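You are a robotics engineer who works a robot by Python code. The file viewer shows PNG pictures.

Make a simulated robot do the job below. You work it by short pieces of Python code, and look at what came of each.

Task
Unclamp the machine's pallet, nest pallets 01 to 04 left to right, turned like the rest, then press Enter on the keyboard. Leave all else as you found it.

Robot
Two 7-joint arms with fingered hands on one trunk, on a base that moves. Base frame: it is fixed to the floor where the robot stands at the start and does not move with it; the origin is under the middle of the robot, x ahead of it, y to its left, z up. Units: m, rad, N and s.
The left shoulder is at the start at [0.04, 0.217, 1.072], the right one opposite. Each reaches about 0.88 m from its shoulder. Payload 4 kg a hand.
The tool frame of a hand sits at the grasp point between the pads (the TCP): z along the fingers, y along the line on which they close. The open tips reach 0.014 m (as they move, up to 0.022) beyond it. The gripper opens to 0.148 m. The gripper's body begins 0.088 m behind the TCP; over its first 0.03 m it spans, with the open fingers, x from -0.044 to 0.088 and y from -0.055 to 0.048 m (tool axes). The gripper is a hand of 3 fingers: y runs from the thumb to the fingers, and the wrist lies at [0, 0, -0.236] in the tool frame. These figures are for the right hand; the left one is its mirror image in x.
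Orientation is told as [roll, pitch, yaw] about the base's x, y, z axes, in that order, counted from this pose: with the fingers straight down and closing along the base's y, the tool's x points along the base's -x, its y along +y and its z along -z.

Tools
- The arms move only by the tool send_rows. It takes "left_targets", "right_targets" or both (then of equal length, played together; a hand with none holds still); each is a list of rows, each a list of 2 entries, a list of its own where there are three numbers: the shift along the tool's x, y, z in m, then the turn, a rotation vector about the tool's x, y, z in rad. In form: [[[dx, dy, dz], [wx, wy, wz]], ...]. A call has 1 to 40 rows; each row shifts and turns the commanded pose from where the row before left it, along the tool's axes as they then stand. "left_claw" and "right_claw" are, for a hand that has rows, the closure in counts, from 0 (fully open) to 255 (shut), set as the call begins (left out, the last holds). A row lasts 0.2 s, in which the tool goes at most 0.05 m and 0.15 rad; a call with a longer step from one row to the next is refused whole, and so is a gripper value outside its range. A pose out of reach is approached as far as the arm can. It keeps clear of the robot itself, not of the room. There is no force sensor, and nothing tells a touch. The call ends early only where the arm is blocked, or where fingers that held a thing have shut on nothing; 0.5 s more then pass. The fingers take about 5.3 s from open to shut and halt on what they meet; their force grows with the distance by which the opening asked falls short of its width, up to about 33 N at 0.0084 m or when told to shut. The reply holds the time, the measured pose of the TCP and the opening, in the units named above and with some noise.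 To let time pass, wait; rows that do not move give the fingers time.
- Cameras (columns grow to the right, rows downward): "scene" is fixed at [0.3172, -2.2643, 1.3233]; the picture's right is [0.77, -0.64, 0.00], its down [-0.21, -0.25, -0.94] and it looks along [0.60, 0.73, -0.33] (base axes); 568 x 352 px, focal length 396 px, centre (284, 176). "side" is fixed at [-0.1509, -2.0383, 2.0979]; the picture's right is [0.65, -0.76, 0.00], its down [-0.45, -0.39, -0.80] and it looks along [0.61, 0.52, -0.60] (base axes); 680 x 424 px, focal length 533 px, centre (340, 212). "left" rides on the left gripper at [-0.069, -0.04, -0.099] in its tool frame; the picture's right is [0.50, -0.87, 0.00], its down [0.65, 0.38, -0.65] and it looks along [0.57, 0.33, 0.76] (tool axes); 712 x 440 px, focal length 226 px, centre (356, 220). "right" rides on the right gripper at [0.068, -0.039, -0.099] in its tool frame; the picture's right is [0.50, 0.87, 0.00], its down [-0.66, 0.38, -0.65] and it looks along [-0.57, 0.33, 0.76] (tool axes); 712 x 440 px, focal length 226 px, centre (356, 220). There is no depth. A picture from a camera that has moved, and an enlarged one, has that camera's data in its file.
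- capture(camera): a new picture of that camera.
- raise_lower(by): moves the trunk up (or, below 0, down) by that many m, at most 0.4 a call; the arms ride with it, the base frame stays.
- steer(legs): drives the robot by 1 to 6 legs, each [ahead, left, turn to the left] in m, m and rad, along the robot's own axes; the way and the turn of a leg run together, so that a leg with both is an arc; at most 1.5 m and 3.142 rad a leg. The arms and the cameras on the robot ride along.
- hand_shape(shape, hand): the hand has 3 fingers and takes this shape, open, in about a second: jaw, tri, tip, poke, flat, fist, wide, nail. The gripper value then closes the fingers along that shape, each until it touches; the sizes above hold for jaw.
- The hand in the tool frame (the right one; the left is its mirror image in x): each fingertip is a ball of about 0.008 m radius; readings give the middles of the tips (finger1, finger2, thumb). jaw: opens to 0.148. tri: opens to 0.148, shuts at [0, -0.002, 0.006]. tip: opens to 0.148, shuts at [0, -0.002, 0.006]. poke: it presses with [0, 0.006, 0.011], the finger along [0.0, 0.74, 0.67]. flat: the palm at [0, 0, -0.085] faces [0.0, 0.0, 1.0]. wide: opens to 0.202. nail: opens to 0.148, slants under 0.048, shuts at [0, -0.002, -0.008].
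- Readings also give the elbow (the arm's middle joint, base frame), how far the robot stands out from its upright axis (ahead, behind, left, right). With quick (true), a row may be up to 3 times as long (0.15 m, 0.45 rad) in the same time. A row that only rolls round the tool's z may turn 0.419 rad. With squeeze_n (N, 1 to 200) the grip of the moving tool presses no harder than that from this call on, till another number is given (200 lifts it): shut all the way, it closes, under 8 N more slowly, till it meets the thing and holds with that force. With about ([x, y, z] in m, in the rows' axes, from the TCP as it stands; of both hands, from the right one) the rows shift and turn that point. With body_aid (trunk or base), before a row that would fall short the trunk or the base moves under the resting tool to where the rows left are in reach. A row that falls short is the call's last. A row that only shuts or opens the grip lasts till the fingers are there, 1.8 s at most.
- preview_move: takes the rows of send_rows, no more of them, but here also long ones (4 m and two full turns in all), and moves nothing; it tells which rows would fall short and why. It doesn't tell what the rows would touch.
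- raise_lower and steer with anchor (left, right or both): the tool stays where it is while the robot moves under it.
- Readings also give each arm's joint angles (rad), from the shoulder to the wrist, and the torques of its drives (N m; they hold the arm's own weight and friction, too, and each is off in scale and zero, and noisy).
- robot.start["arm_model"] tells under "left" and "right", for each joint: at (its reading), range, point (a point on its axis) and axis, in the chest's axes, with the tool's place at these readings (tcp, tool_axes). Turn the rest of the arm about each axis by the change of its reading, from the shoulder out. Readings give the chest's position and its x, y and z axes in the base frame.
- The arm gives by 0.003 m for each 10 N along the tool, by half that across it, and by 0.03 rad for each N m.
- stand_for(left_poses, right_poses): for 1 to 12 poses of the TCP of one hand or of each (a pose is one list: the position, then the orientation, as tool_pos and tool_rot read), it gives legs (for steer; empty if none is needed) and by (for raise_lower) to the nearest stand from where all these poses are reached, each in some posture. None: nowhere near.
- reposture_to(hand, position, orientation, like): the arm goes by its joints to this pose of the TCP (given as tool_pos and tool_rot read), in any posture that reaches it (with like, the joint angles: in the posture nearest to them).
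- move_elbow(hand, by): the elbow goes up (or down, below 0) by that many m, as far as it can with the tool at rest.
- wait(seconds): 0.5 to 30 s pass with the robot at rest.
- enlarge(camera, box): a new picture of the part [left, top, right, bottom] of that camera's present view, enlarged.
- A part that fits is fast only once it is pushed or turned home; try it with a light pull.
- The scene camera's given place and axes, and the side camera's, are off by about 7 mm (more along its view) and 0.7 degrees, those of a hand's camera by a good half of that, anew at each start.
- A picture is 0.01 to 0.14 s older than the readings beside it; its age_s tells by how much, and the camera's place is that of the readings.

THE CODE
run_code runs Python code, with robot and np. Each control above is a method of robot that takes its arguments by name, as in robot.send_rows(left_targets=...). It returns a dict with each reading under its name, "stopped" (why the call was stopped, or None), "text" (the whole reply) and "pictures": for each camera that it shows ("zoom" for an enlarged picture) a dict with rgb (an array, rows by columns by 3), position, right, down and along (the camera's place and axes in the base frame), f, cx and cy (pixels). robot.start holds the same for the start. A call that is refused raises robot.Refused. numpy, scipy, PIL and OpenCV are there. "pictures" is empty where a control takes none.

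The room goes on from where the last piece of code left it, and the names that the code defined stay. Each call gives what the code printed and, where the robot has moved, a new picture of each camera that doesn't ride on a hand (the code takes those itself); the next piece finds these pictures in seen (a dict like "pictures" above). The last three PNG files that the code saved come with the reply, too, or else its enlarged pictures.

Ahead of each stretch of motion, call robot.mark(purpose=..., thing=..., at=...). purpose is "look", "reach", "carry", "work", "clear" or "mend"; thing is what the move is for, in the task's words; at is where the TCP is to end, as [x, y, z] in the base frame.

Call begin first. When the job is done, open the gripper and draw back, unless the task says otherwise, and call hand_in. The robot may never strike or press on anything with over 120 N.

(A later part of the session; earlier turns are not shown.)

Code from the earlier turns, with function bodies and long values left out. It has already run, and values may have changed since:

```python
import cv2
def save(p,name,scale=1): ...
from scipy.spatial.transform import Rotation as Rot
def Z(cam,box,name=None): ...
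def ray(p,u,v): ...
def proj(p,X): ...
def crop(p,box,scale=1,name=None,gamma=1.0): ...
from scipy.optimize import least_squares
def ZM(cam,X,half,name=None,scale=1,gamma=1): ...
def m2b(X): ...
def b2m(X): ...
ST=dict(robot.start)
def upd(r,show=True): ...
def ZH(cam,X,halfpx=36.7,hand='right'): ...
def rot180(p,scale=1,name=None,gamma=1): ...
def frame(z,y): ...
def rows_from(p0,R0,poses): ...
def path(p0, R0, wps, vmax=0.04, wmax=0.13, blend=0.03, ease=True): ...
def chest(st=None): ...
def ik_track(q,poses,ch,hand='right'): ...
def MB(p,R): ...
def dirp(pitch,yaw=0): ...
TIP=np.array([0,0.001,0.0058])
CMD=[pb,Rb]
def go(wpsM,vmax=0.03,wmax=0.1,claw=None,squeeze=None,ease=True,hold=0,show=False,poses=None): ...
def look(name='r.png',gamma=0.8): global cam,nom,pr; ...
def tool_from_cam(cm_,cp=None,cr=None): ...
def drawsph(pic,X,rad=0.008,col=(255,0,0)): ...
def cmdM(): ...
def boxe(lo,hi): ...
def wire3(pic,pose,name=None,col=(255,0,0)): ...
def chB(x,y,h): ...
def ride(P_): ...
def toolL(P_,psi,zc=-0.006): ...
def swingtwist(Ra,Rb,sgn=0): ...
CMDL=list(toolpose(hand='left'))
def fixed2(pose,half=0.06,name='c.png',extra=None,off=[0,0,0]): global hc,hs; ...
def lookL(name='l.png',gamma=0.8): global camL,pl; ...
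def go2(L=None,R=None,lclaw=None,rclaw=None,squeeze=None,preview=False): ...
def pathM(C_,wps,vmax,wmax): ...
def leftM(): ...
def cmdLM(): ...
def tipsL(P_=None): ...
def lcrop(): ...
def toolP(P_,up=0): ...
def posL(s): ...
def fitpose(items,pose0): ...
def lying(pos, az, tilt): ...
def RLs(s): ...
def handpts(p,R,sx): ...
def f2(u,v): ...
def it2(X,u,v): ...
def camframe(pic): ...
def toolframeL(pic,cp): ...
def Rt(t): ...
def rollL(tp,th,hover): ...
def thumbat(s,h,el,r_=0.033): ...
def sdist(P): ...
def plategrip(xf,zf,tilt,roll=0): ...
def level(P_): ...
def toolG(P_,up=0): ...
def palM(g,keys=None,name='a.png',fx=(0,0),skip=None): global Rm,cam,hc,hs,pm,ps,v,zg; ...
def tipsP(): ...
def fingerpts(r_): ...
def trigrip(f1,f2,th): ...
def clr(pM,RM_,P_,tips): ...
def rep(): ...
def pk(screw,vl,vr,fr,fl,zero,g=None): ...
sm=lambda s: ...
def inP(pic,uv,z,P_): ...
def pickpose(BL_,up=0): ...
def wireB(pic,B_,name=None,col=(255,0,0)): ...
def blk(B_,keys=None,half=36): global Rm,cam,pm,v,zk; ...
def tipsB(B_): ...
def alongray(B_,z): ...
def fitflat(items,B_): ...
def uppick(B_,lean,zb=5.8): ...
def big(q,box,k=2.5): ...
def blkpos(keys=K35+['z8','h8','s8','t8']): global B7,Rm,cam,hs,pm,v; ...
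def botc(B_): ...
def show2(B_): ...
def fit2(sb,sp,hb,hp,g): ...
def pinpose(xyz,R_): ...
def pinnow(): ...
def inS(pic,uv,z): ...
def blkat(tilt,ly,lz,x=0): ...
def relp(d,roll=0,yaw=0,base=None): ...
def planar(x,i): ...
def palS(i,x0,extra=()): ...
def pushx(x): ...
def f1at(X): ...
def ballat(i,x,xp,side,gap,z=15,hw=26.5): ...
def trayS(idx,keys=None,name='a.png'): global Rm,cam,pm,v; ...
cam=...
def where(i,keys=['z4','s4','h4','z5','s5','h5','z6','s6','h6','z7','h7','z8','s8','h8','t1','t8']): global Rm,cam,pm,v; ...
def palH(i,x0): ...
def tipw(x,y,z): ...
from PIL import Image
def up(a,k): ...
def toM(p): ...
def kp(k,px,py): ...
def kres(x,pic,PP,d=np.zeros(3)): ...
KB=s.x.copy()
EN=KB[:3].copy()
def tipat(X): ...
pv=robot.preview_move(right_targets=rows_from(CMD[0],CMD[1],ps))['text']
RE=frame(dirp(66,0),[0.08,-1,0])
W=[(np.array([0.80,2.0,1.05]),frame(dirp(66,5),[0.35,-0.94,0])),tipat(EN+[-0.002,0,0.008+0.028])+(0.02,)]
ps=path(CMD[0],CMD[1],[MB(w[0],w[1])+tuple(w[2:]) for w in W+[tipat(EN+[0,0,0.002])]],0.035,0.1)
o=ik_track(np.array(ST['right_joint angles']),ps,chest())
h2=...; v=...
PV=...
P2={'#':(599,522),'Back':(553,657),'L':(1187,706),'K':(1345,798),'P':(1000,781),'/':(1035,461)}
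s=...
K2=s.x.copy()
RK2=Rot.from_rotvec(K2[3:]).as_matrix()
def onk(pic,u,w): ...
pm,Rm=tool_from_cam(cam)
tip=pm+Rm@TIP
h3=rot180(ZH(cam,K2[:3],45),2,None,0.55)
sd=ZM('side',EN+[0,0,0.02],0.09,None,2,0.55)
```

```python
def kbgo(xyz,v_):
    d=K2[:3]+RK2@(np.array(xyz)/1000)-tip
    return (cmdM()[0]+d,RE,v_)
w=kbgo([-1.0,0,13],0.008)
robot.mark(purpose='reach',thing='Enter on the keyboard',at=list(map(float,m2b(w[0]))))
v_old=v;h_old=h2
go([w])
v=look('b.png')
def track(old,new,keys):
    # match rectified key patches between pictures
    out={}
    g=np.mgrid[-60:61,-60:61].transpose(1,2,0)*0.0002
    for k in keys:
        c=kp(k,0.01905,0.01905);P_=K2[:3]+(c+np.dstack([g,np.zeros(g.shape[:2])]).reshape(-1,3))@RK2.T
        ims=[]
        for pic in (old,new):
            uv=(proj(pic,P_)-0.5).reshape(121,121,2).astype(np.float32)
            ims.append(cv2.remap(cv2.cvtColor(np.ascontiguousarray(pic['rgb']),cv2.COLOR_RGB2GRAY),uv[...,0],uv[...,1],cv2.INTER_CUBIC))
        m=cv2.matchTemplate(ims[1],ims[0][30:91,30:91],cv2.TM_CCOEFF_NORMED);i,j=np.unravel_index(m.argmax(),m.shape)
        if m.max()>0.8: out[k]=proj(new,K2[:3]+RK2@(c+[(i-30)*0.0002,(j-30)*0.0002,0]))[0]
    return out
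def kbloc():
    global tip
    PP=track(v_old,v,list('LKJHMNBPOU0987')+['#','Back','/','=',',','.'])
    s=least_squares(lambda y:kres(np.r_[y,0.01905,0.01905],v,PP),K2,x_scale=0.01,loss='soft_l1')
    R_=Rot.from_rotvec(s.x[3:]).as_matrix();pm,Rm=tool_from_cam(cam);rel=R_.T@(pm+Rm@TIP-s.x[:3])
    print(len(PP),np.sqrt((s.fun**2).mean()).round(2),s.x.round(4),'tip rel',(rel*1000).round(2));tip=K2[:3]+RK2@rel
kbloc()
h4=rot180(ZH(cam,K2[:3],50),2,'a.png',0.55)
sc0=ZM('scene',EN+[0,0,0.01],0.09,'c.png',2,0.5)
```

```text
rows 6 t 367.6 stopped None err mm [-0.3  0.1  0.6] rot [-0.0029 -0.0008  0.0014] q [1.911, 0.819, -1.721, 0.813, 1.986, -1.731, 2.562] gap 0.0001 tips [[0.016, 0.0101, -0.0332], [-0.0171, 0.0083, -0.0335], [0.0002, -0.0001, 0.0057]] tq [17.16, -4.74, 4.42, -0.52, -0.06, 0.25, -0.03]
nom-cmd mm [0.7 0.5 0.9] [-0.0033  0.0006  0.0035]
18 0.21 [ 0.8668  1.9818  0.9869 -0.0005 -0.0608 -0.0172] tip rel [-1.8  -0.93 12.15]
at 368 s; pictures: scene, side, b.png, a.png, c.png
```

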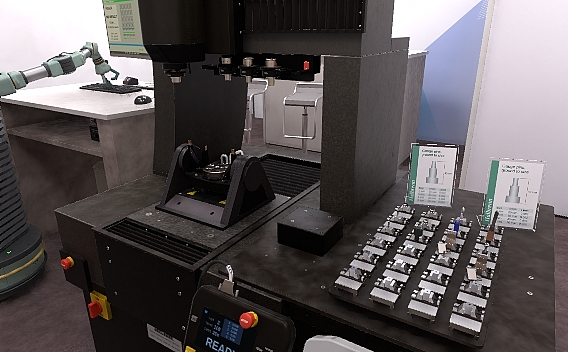

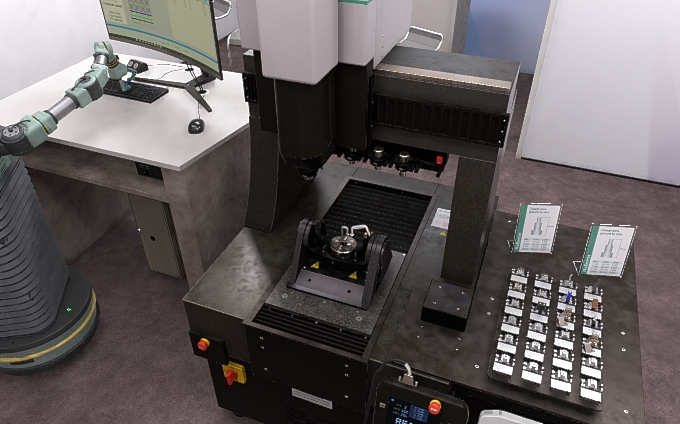

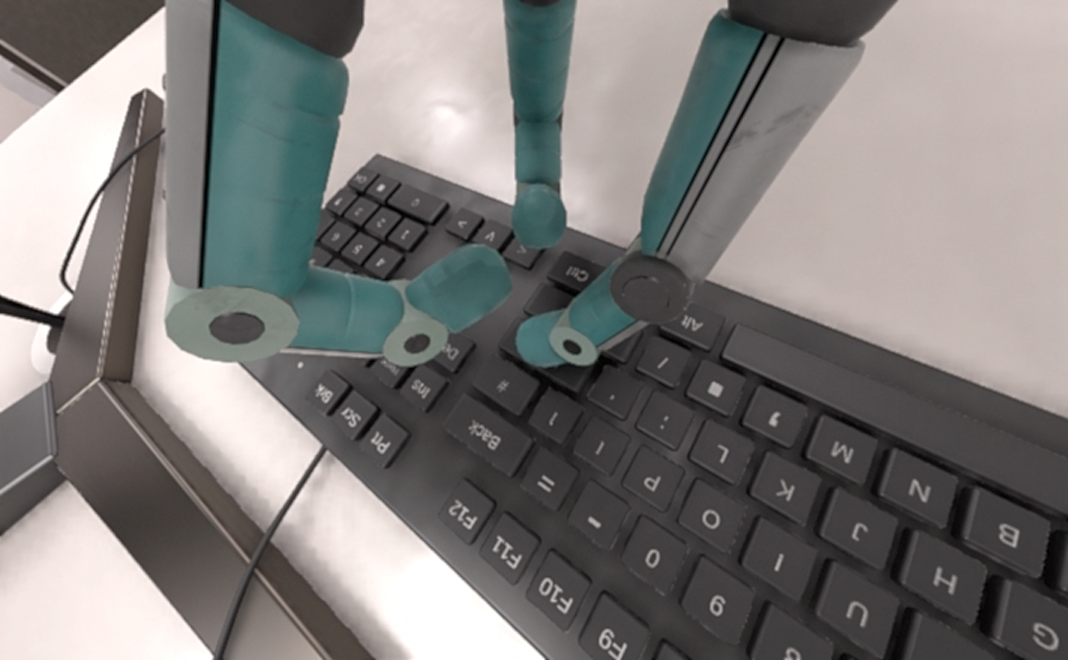

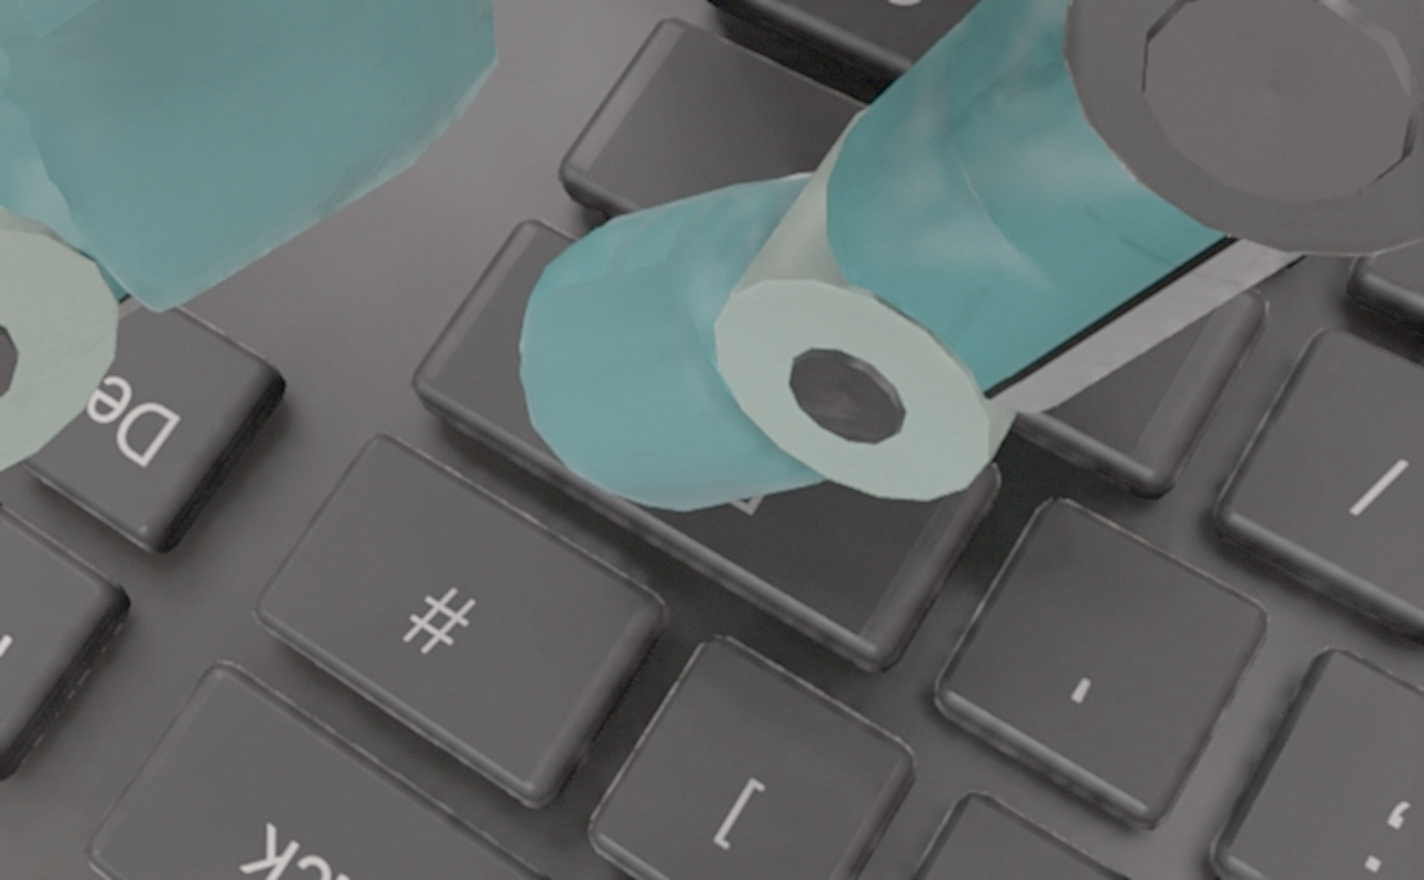

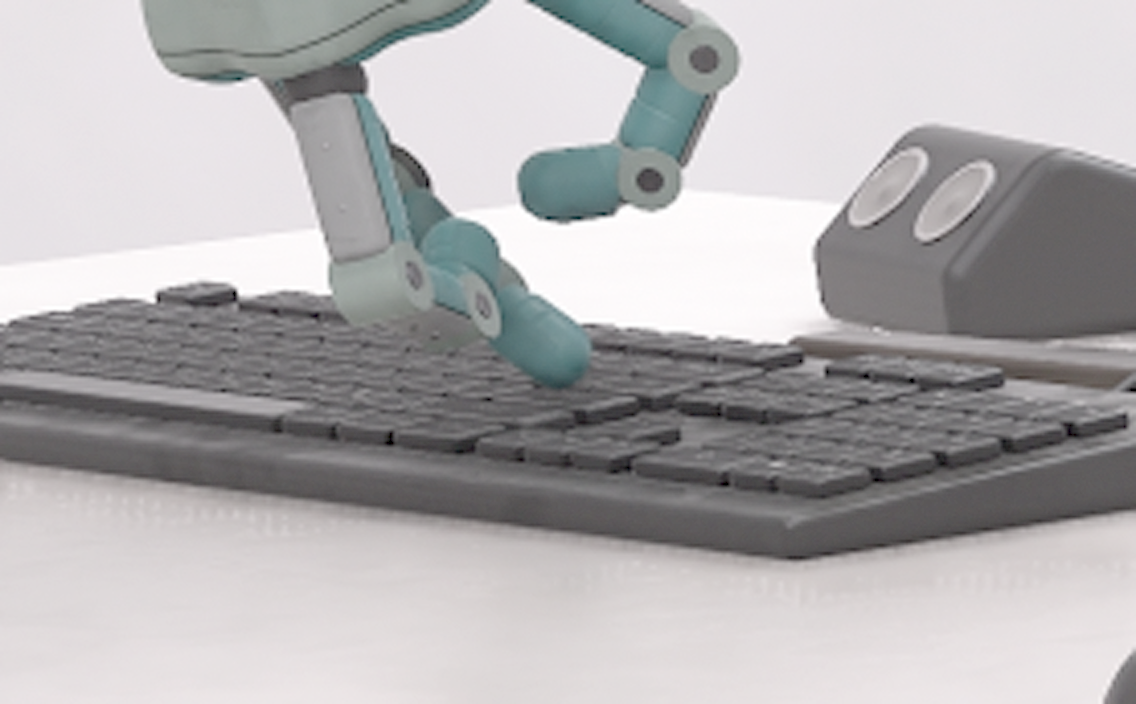

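```python
w=kbgo([-0.9,-1,4.0],0.003)
robot.mark(purpose='work',thing='Enter on the keyboard',at=list(map(float,m2b(w[0]))))
go([w])
v=look(None);kbloc()
h5=rot180(ZH(cam,K2[:3],50),2,'a.png',0.55)
sc1=ZM('scene',EN+[0,0,0.01],0.09,'b.png',2,0.5)
mz=crop(Z('scene',[90,0,180,58]),[0,0,568,352],2,'c.png',1.0)
```

```text
rows 5 t 368.6 stopped None err mm [-0.9  2.3  3.6] rot [-0.0028 -0.0018  0.0024] q [1.899, 0.82, -1.719, 0.819, 1.977, -1.714, 2.56] gap 0.0001 tips [[0.016, 0.0101, -0.0332], [-0.0171, 0.0083, -0.0335], [0.0, 0.0009, 0.0052]] tq [14.45, -2.98, 3.57, -0.12, -0.12, -0.05, 0.02]
nom-cmd mm [-0.6  3.   3.8] [-0.0007 -0.0002  0.0037]
18 0.21 [ 0.8661  1.983   0.9869  0.0003 -0.0551 -0.0175] tip rel [-1.39  0.34  6.91]
at 369 s; pictures: scene, side, a.png, b.png, c.png
```

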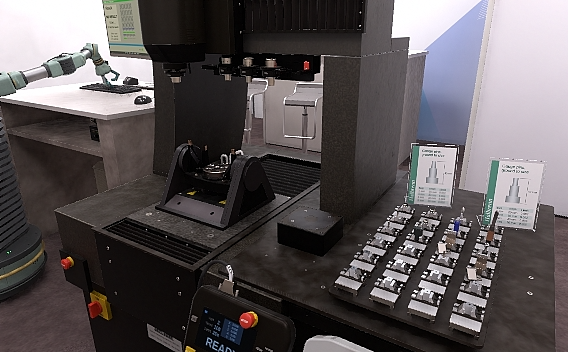

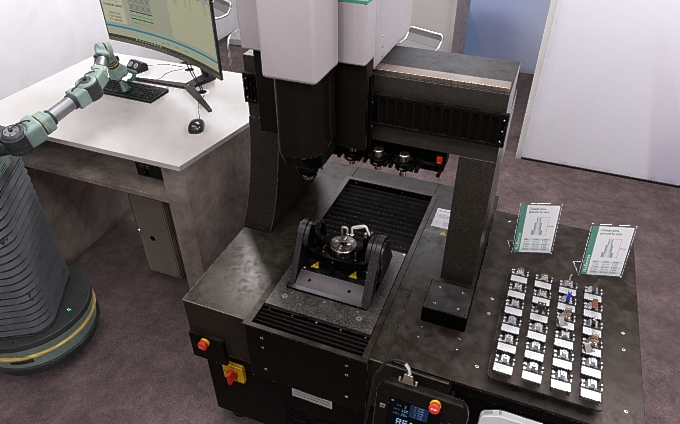

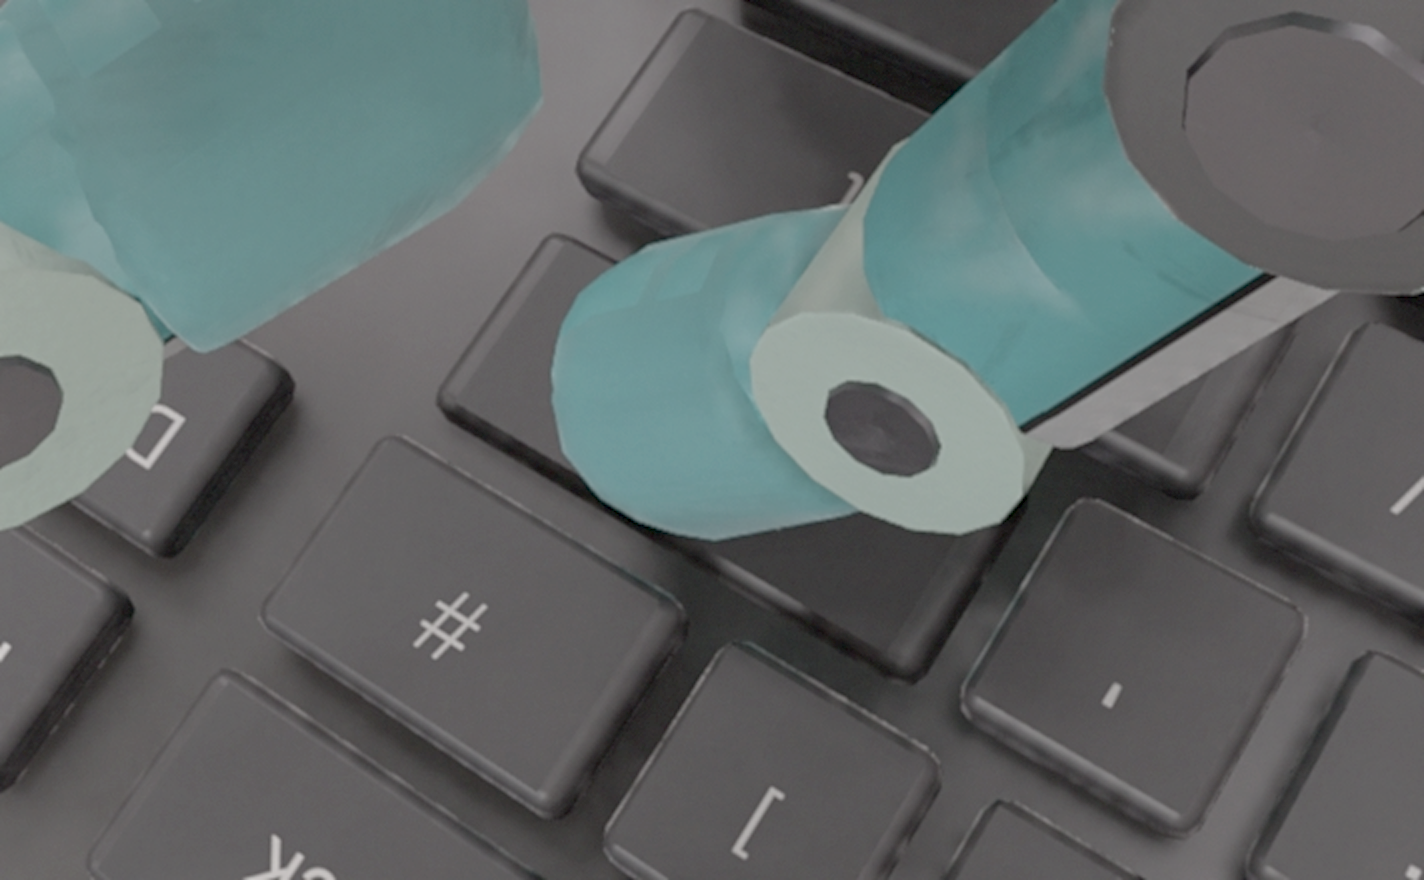

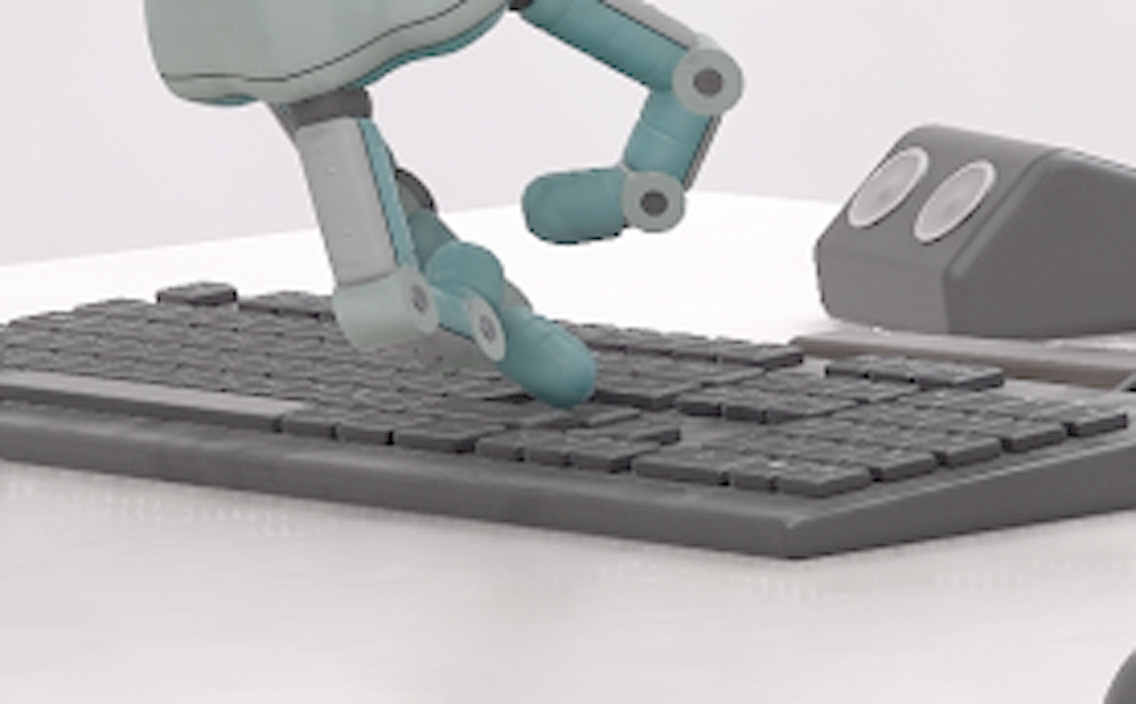

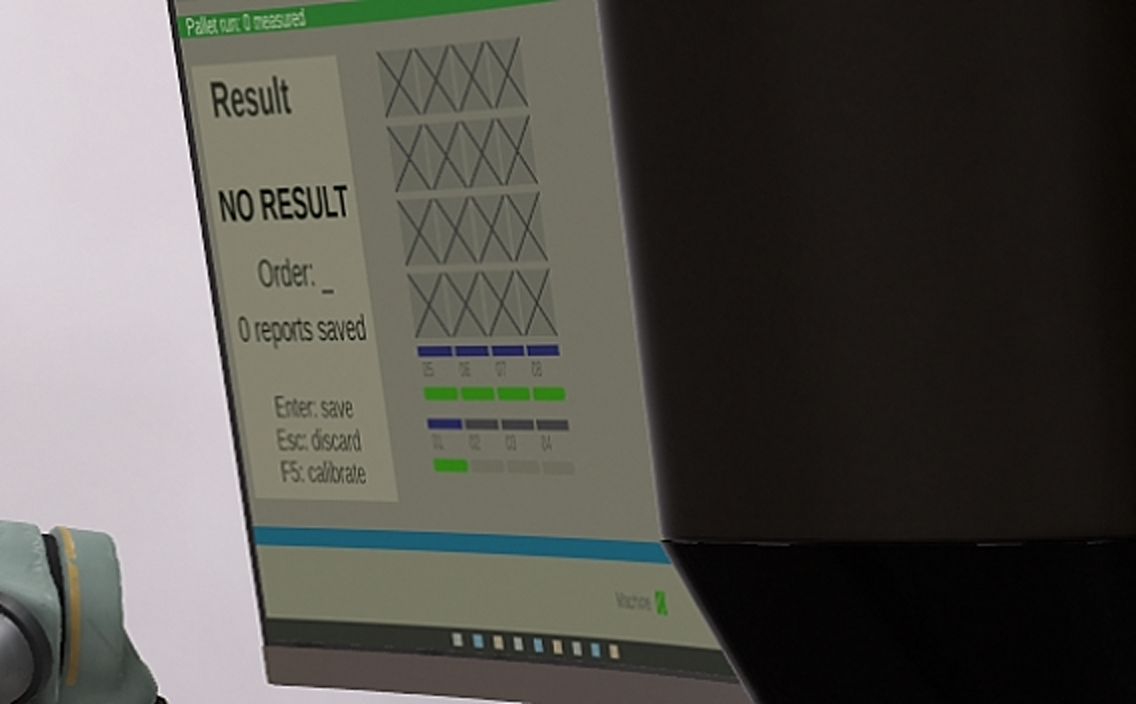

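```python
a_=sc0['rgb'][330:480,430:760];b_=sc1['rgb'][330:480,430:760]
st=lambda a: np.clip((a.astype(float)-40)*3,0,255).astype(np.uint8)
Image.fromarray(np.vstack([up(st(a_),4),up(st(b_),4)])).save('a.png')
sd1=ZM('side',EN+[0,0,0.02],0.09,None,2,0.55)
Image.fromarray(np.vstack([up(st(sd['rgb'][400:660,480:920]),2.5),up(st(sd1['rgb'][400:660,480:920]),2.5)])).save('b.png')
print(ST['right_joint torques'])
mz=crop(Z('scene',[90,0,180,58]),[0,0,568,352],2,'c.png',1.0)
```

```text
[14.45, -2.98, 3.57, -0.12, -0.12, -0.05, 0.02]
at 369 s; pictures: a.png, b.png, c.png
```

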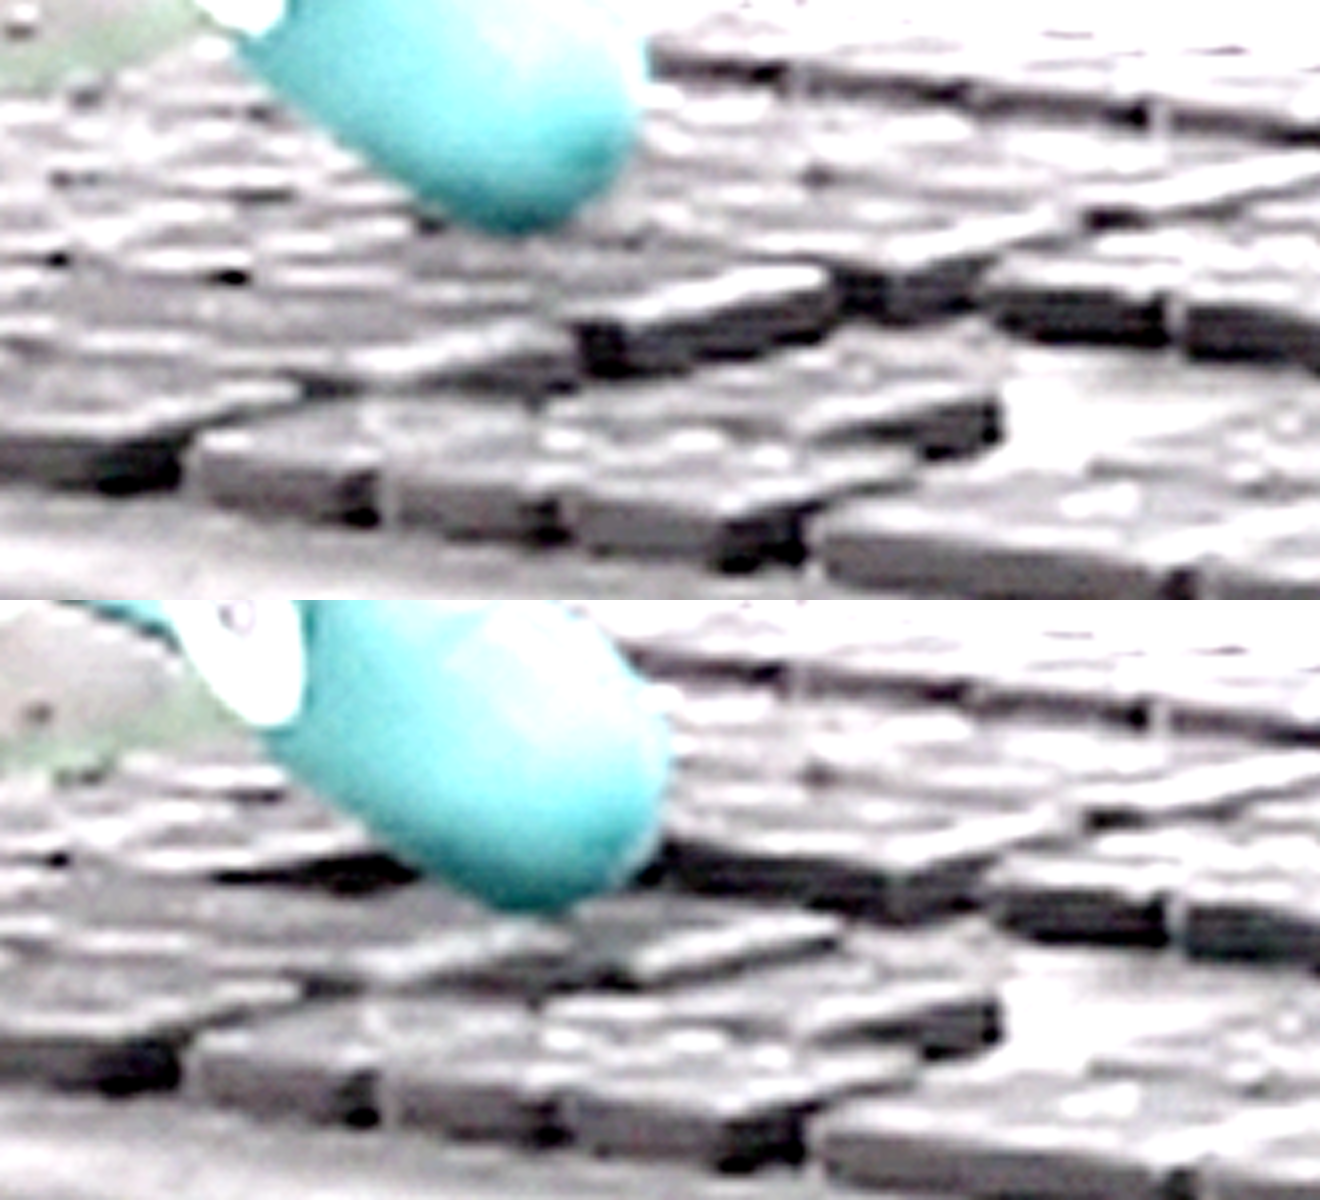

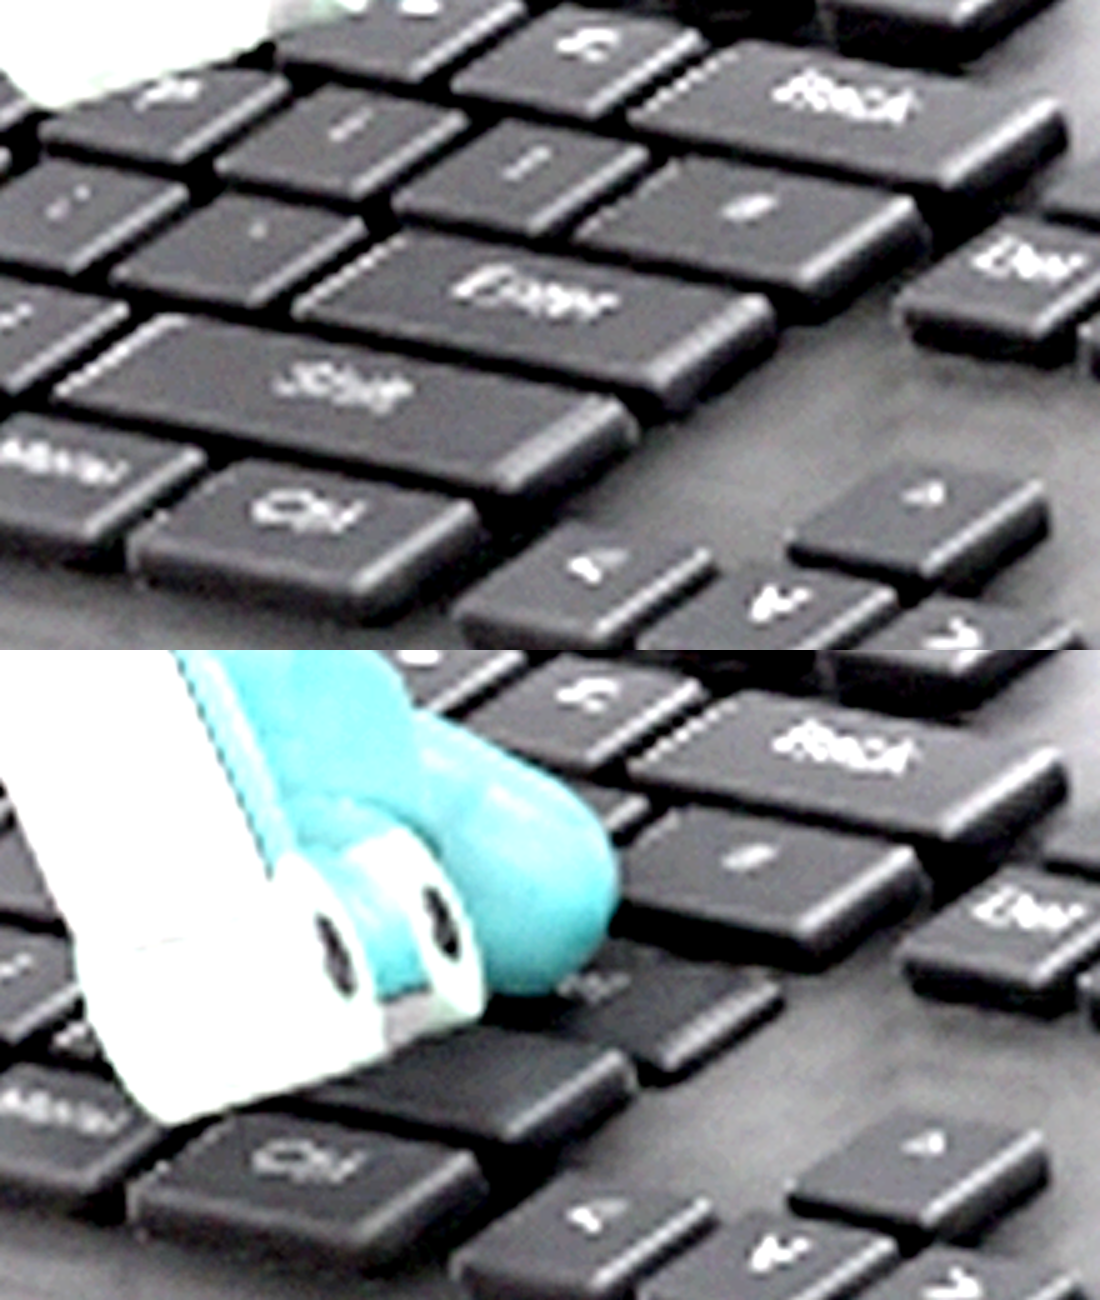

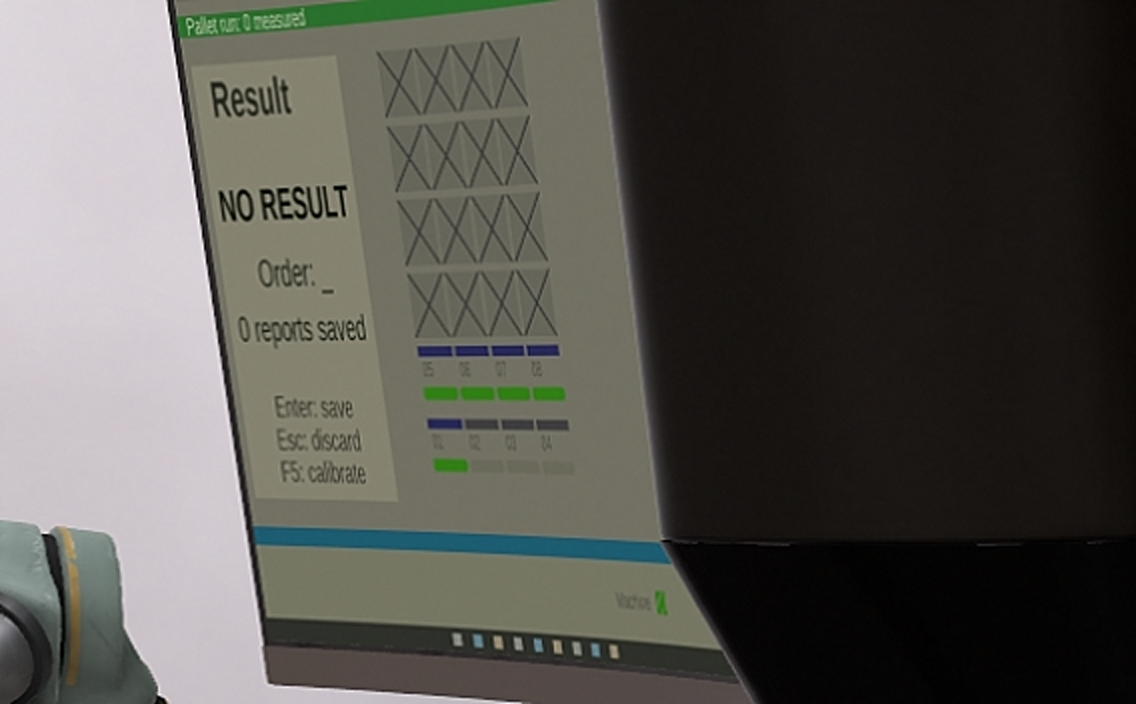

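```python
w=(cmdM()[0]-RK2[:,2]*0.0015,RE,0.003)
robot.mark(purpose='work',thing='Enter on the keyboard',at=list(map(float,m2b(w[0]))))
go([w],ease=False)
v=look(None);kbloc()
sc2=ZM('scene',EN+[0,0,0.01],0.09,None,2,0.5)
Image.fromarray(np.vstack([up(st(b_),4),up(st(sc2['rgb'][330:480,430:760]),4)])).save('a.png')
mz=crop(Z('scene',[90,0,180,58]),[0,0,568,352],2,'c.png',1.0)
```

```text
rows 1 t 369.3 stopped None err mm [-1.6  3.   4.2] rot [-0.0009 -0.0027  0.0052] q [1.899, 0.82, -1.717, 0.82, 1.976, -1.712, 2.56] gap 0.0001 tips [[0.016, 0.0101, -0.0332], [-0.0171, 0.0083, -0.0335], [0.0003, 0.0023, 0.0043]] tq [12.84, -2.31, 2.64, -0.15, 0.09, -0.32, 0.07]
nom-cmd mm [-0.   4.3  6.1] [-0.0014 -0.005   0.0054]
18 0.22 [ 0.8669  1.9835  0.9877 -0.0013 -0.0616 -0.0163] tip rel [-1.58  1.08  7.  ]
at 369 s; pictures: scene, side, a.png, c.png
```

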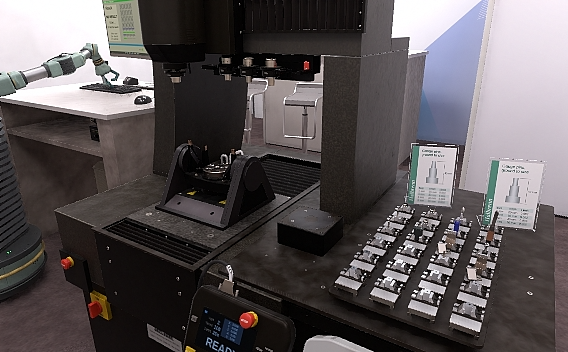

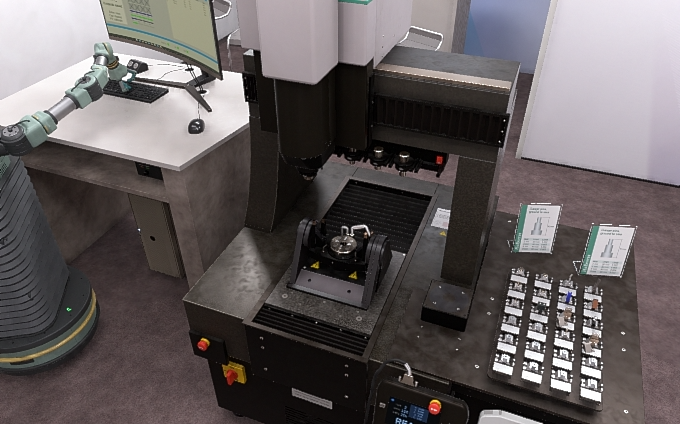

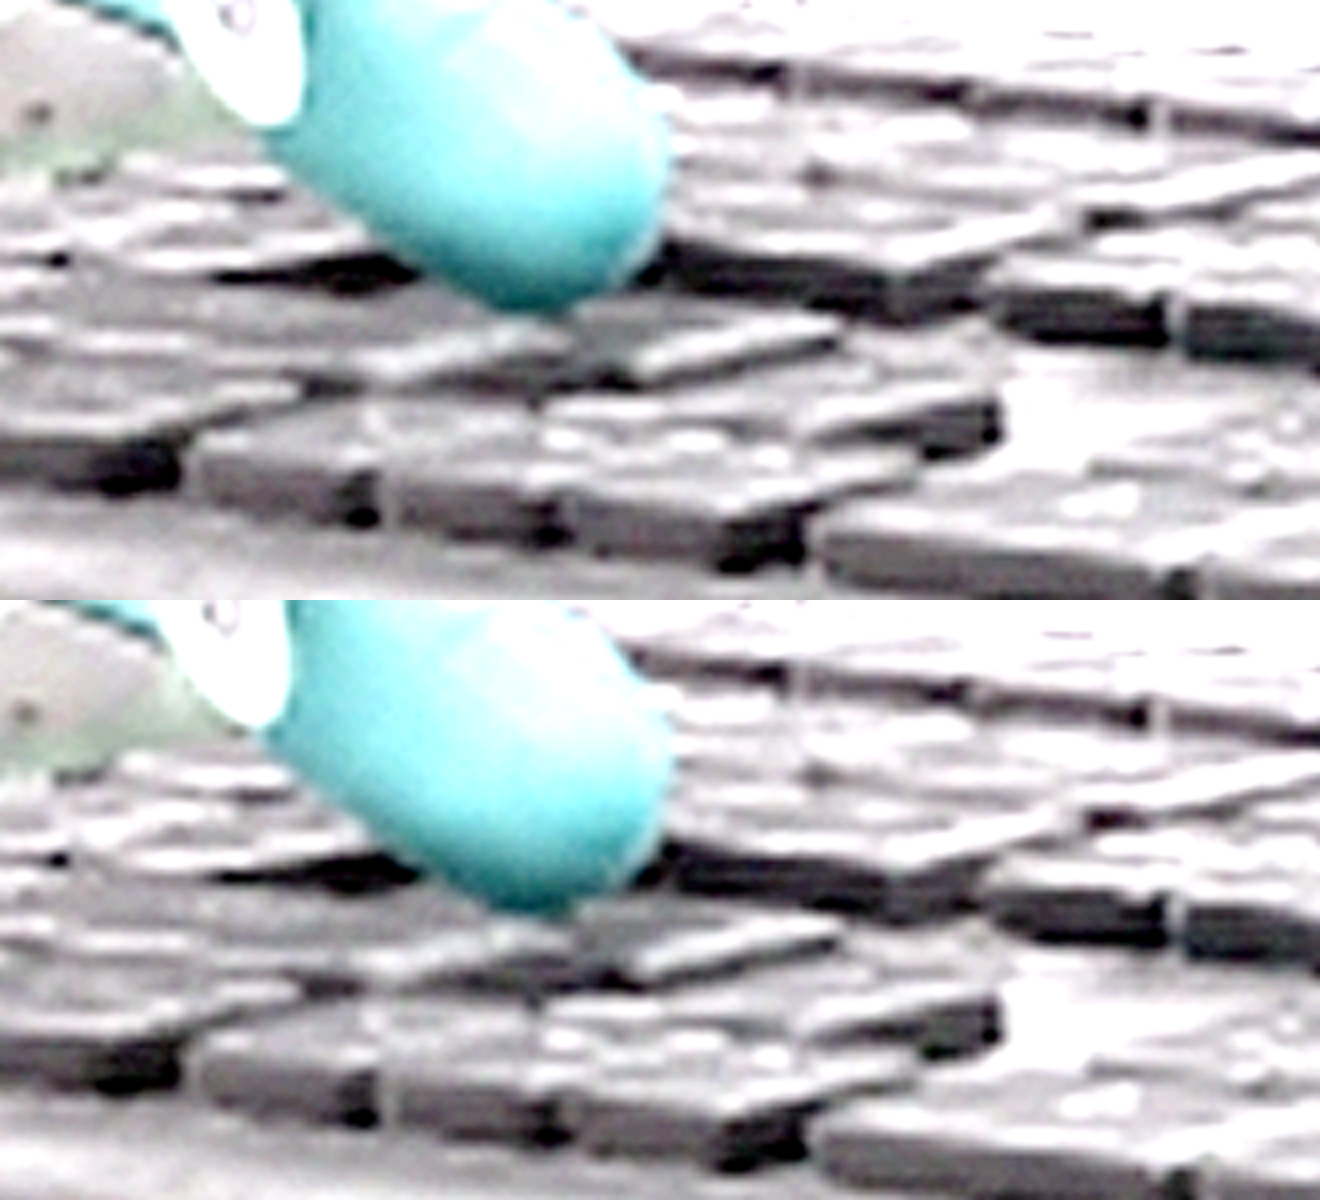

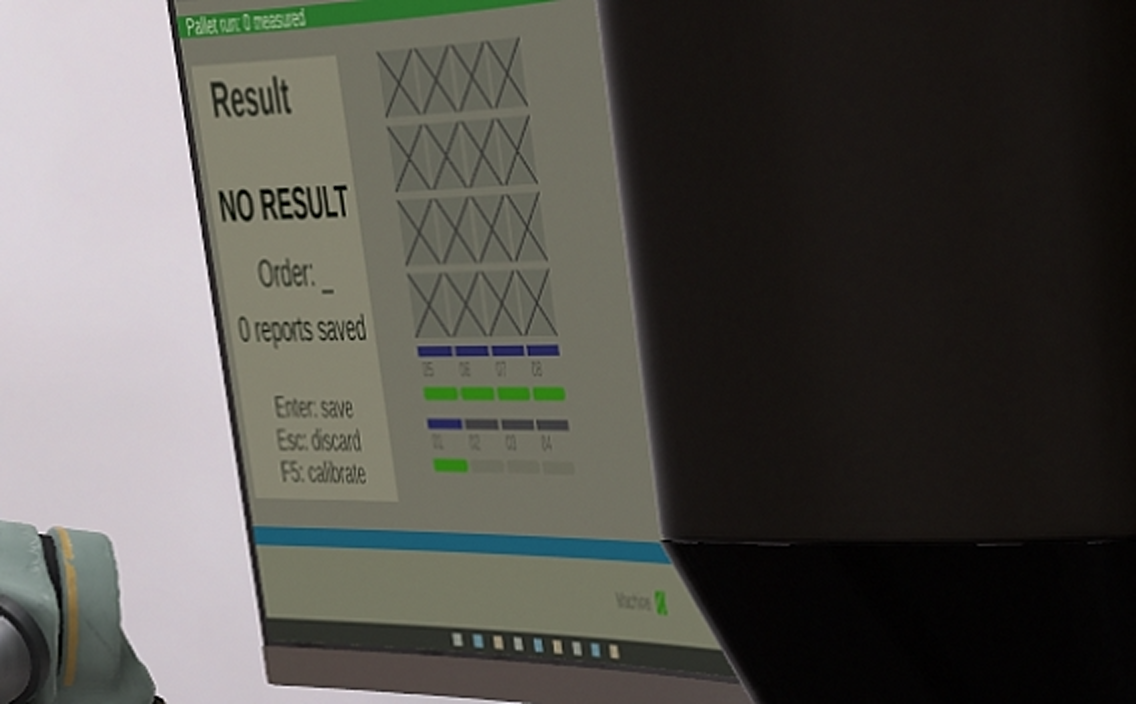

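```python
p0=cmdM()[0]
W=[(p0+RK2[:,2]*0.035,RE,0.012),(np.array([0.79,2.01,1.08]),frame(dirp(66,5),[0.35,-0.94,0])),(np.array([0.60,2.08,1.11]),frame(dirp(62,25),[0.8,-0.6,0]))]
ps=path(CMD[0],CMD[1],[MB(w[0],w[1])+tuple(w[2:]) for w in W],0.035,0.1)
o=ik_track(np.array(ST['right_joint angles']),ps,chest());print(np.max([a[0] for a in o],0).round(2),max(a[1] for a in o))
robot.mark(purpose='clear',thing='Enter on the keyboard',at=list(map(float,m2b(W[-1][0]))))
r=go2(L=[tuple(CMDL)],R=ps,lclaw=0,rclaw=0)
print(r['left_finger_gap'],r['right_finger_gap'])
mz=crop(Z('scene',[90,0,180,58]),[0,0,568,352],2,'c.png',1.0)
k4=ZM('side',np.array([0.865,1.99,0.985]),0.09,'b.png',2,0.5)
k5=ZM('side',np.array([1.05,1.9,1.25]),0.3,'a.png',2,1.0)
```

```text
[ 2.31  1.01 -1.7   1.91  2.36 -1.71  2.8 ] 0.0015009038391876387
rows 14 t 373.3 stopped None
  left err mm [ 1.   1.3 -1.5] [-0.0011  0.0028  0.001 ] q [2.421, 1.044, -1.857, 1.792, -2.025, 2.484, -1.939] tips [[-0.0709, 0.0405, 0.0065], [0.0715, 0.0412, 0.0062], [0.0003, -0.0815, 0.0051]] tq [10.61, -6.83, 8.13, -2.07, 0.01, 0.0, 0.15] elbow [-0.1033  2.638   1.2205]
  right err mm [-0.4  1.6  0.8] [ 0.0001  0.0035 -0.0003] q [2.307, 1.009, -1.684, 1.911, 2.381, -2.044, 2.819] tips [[0.016, 0.0101, -0.0332], [-0.0171, 0.0083, -0.0335], [-0.0005, -0.0009, 0.006]] tq [10.85, -7.89, 5.13, -2.5, -0.3, 0.06, -0.03] elbow [0.4613 1.774  1.2149]
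0.1463 0.0001
at 373 s; pictures: scene, side, c.png, b.png, a.png
```

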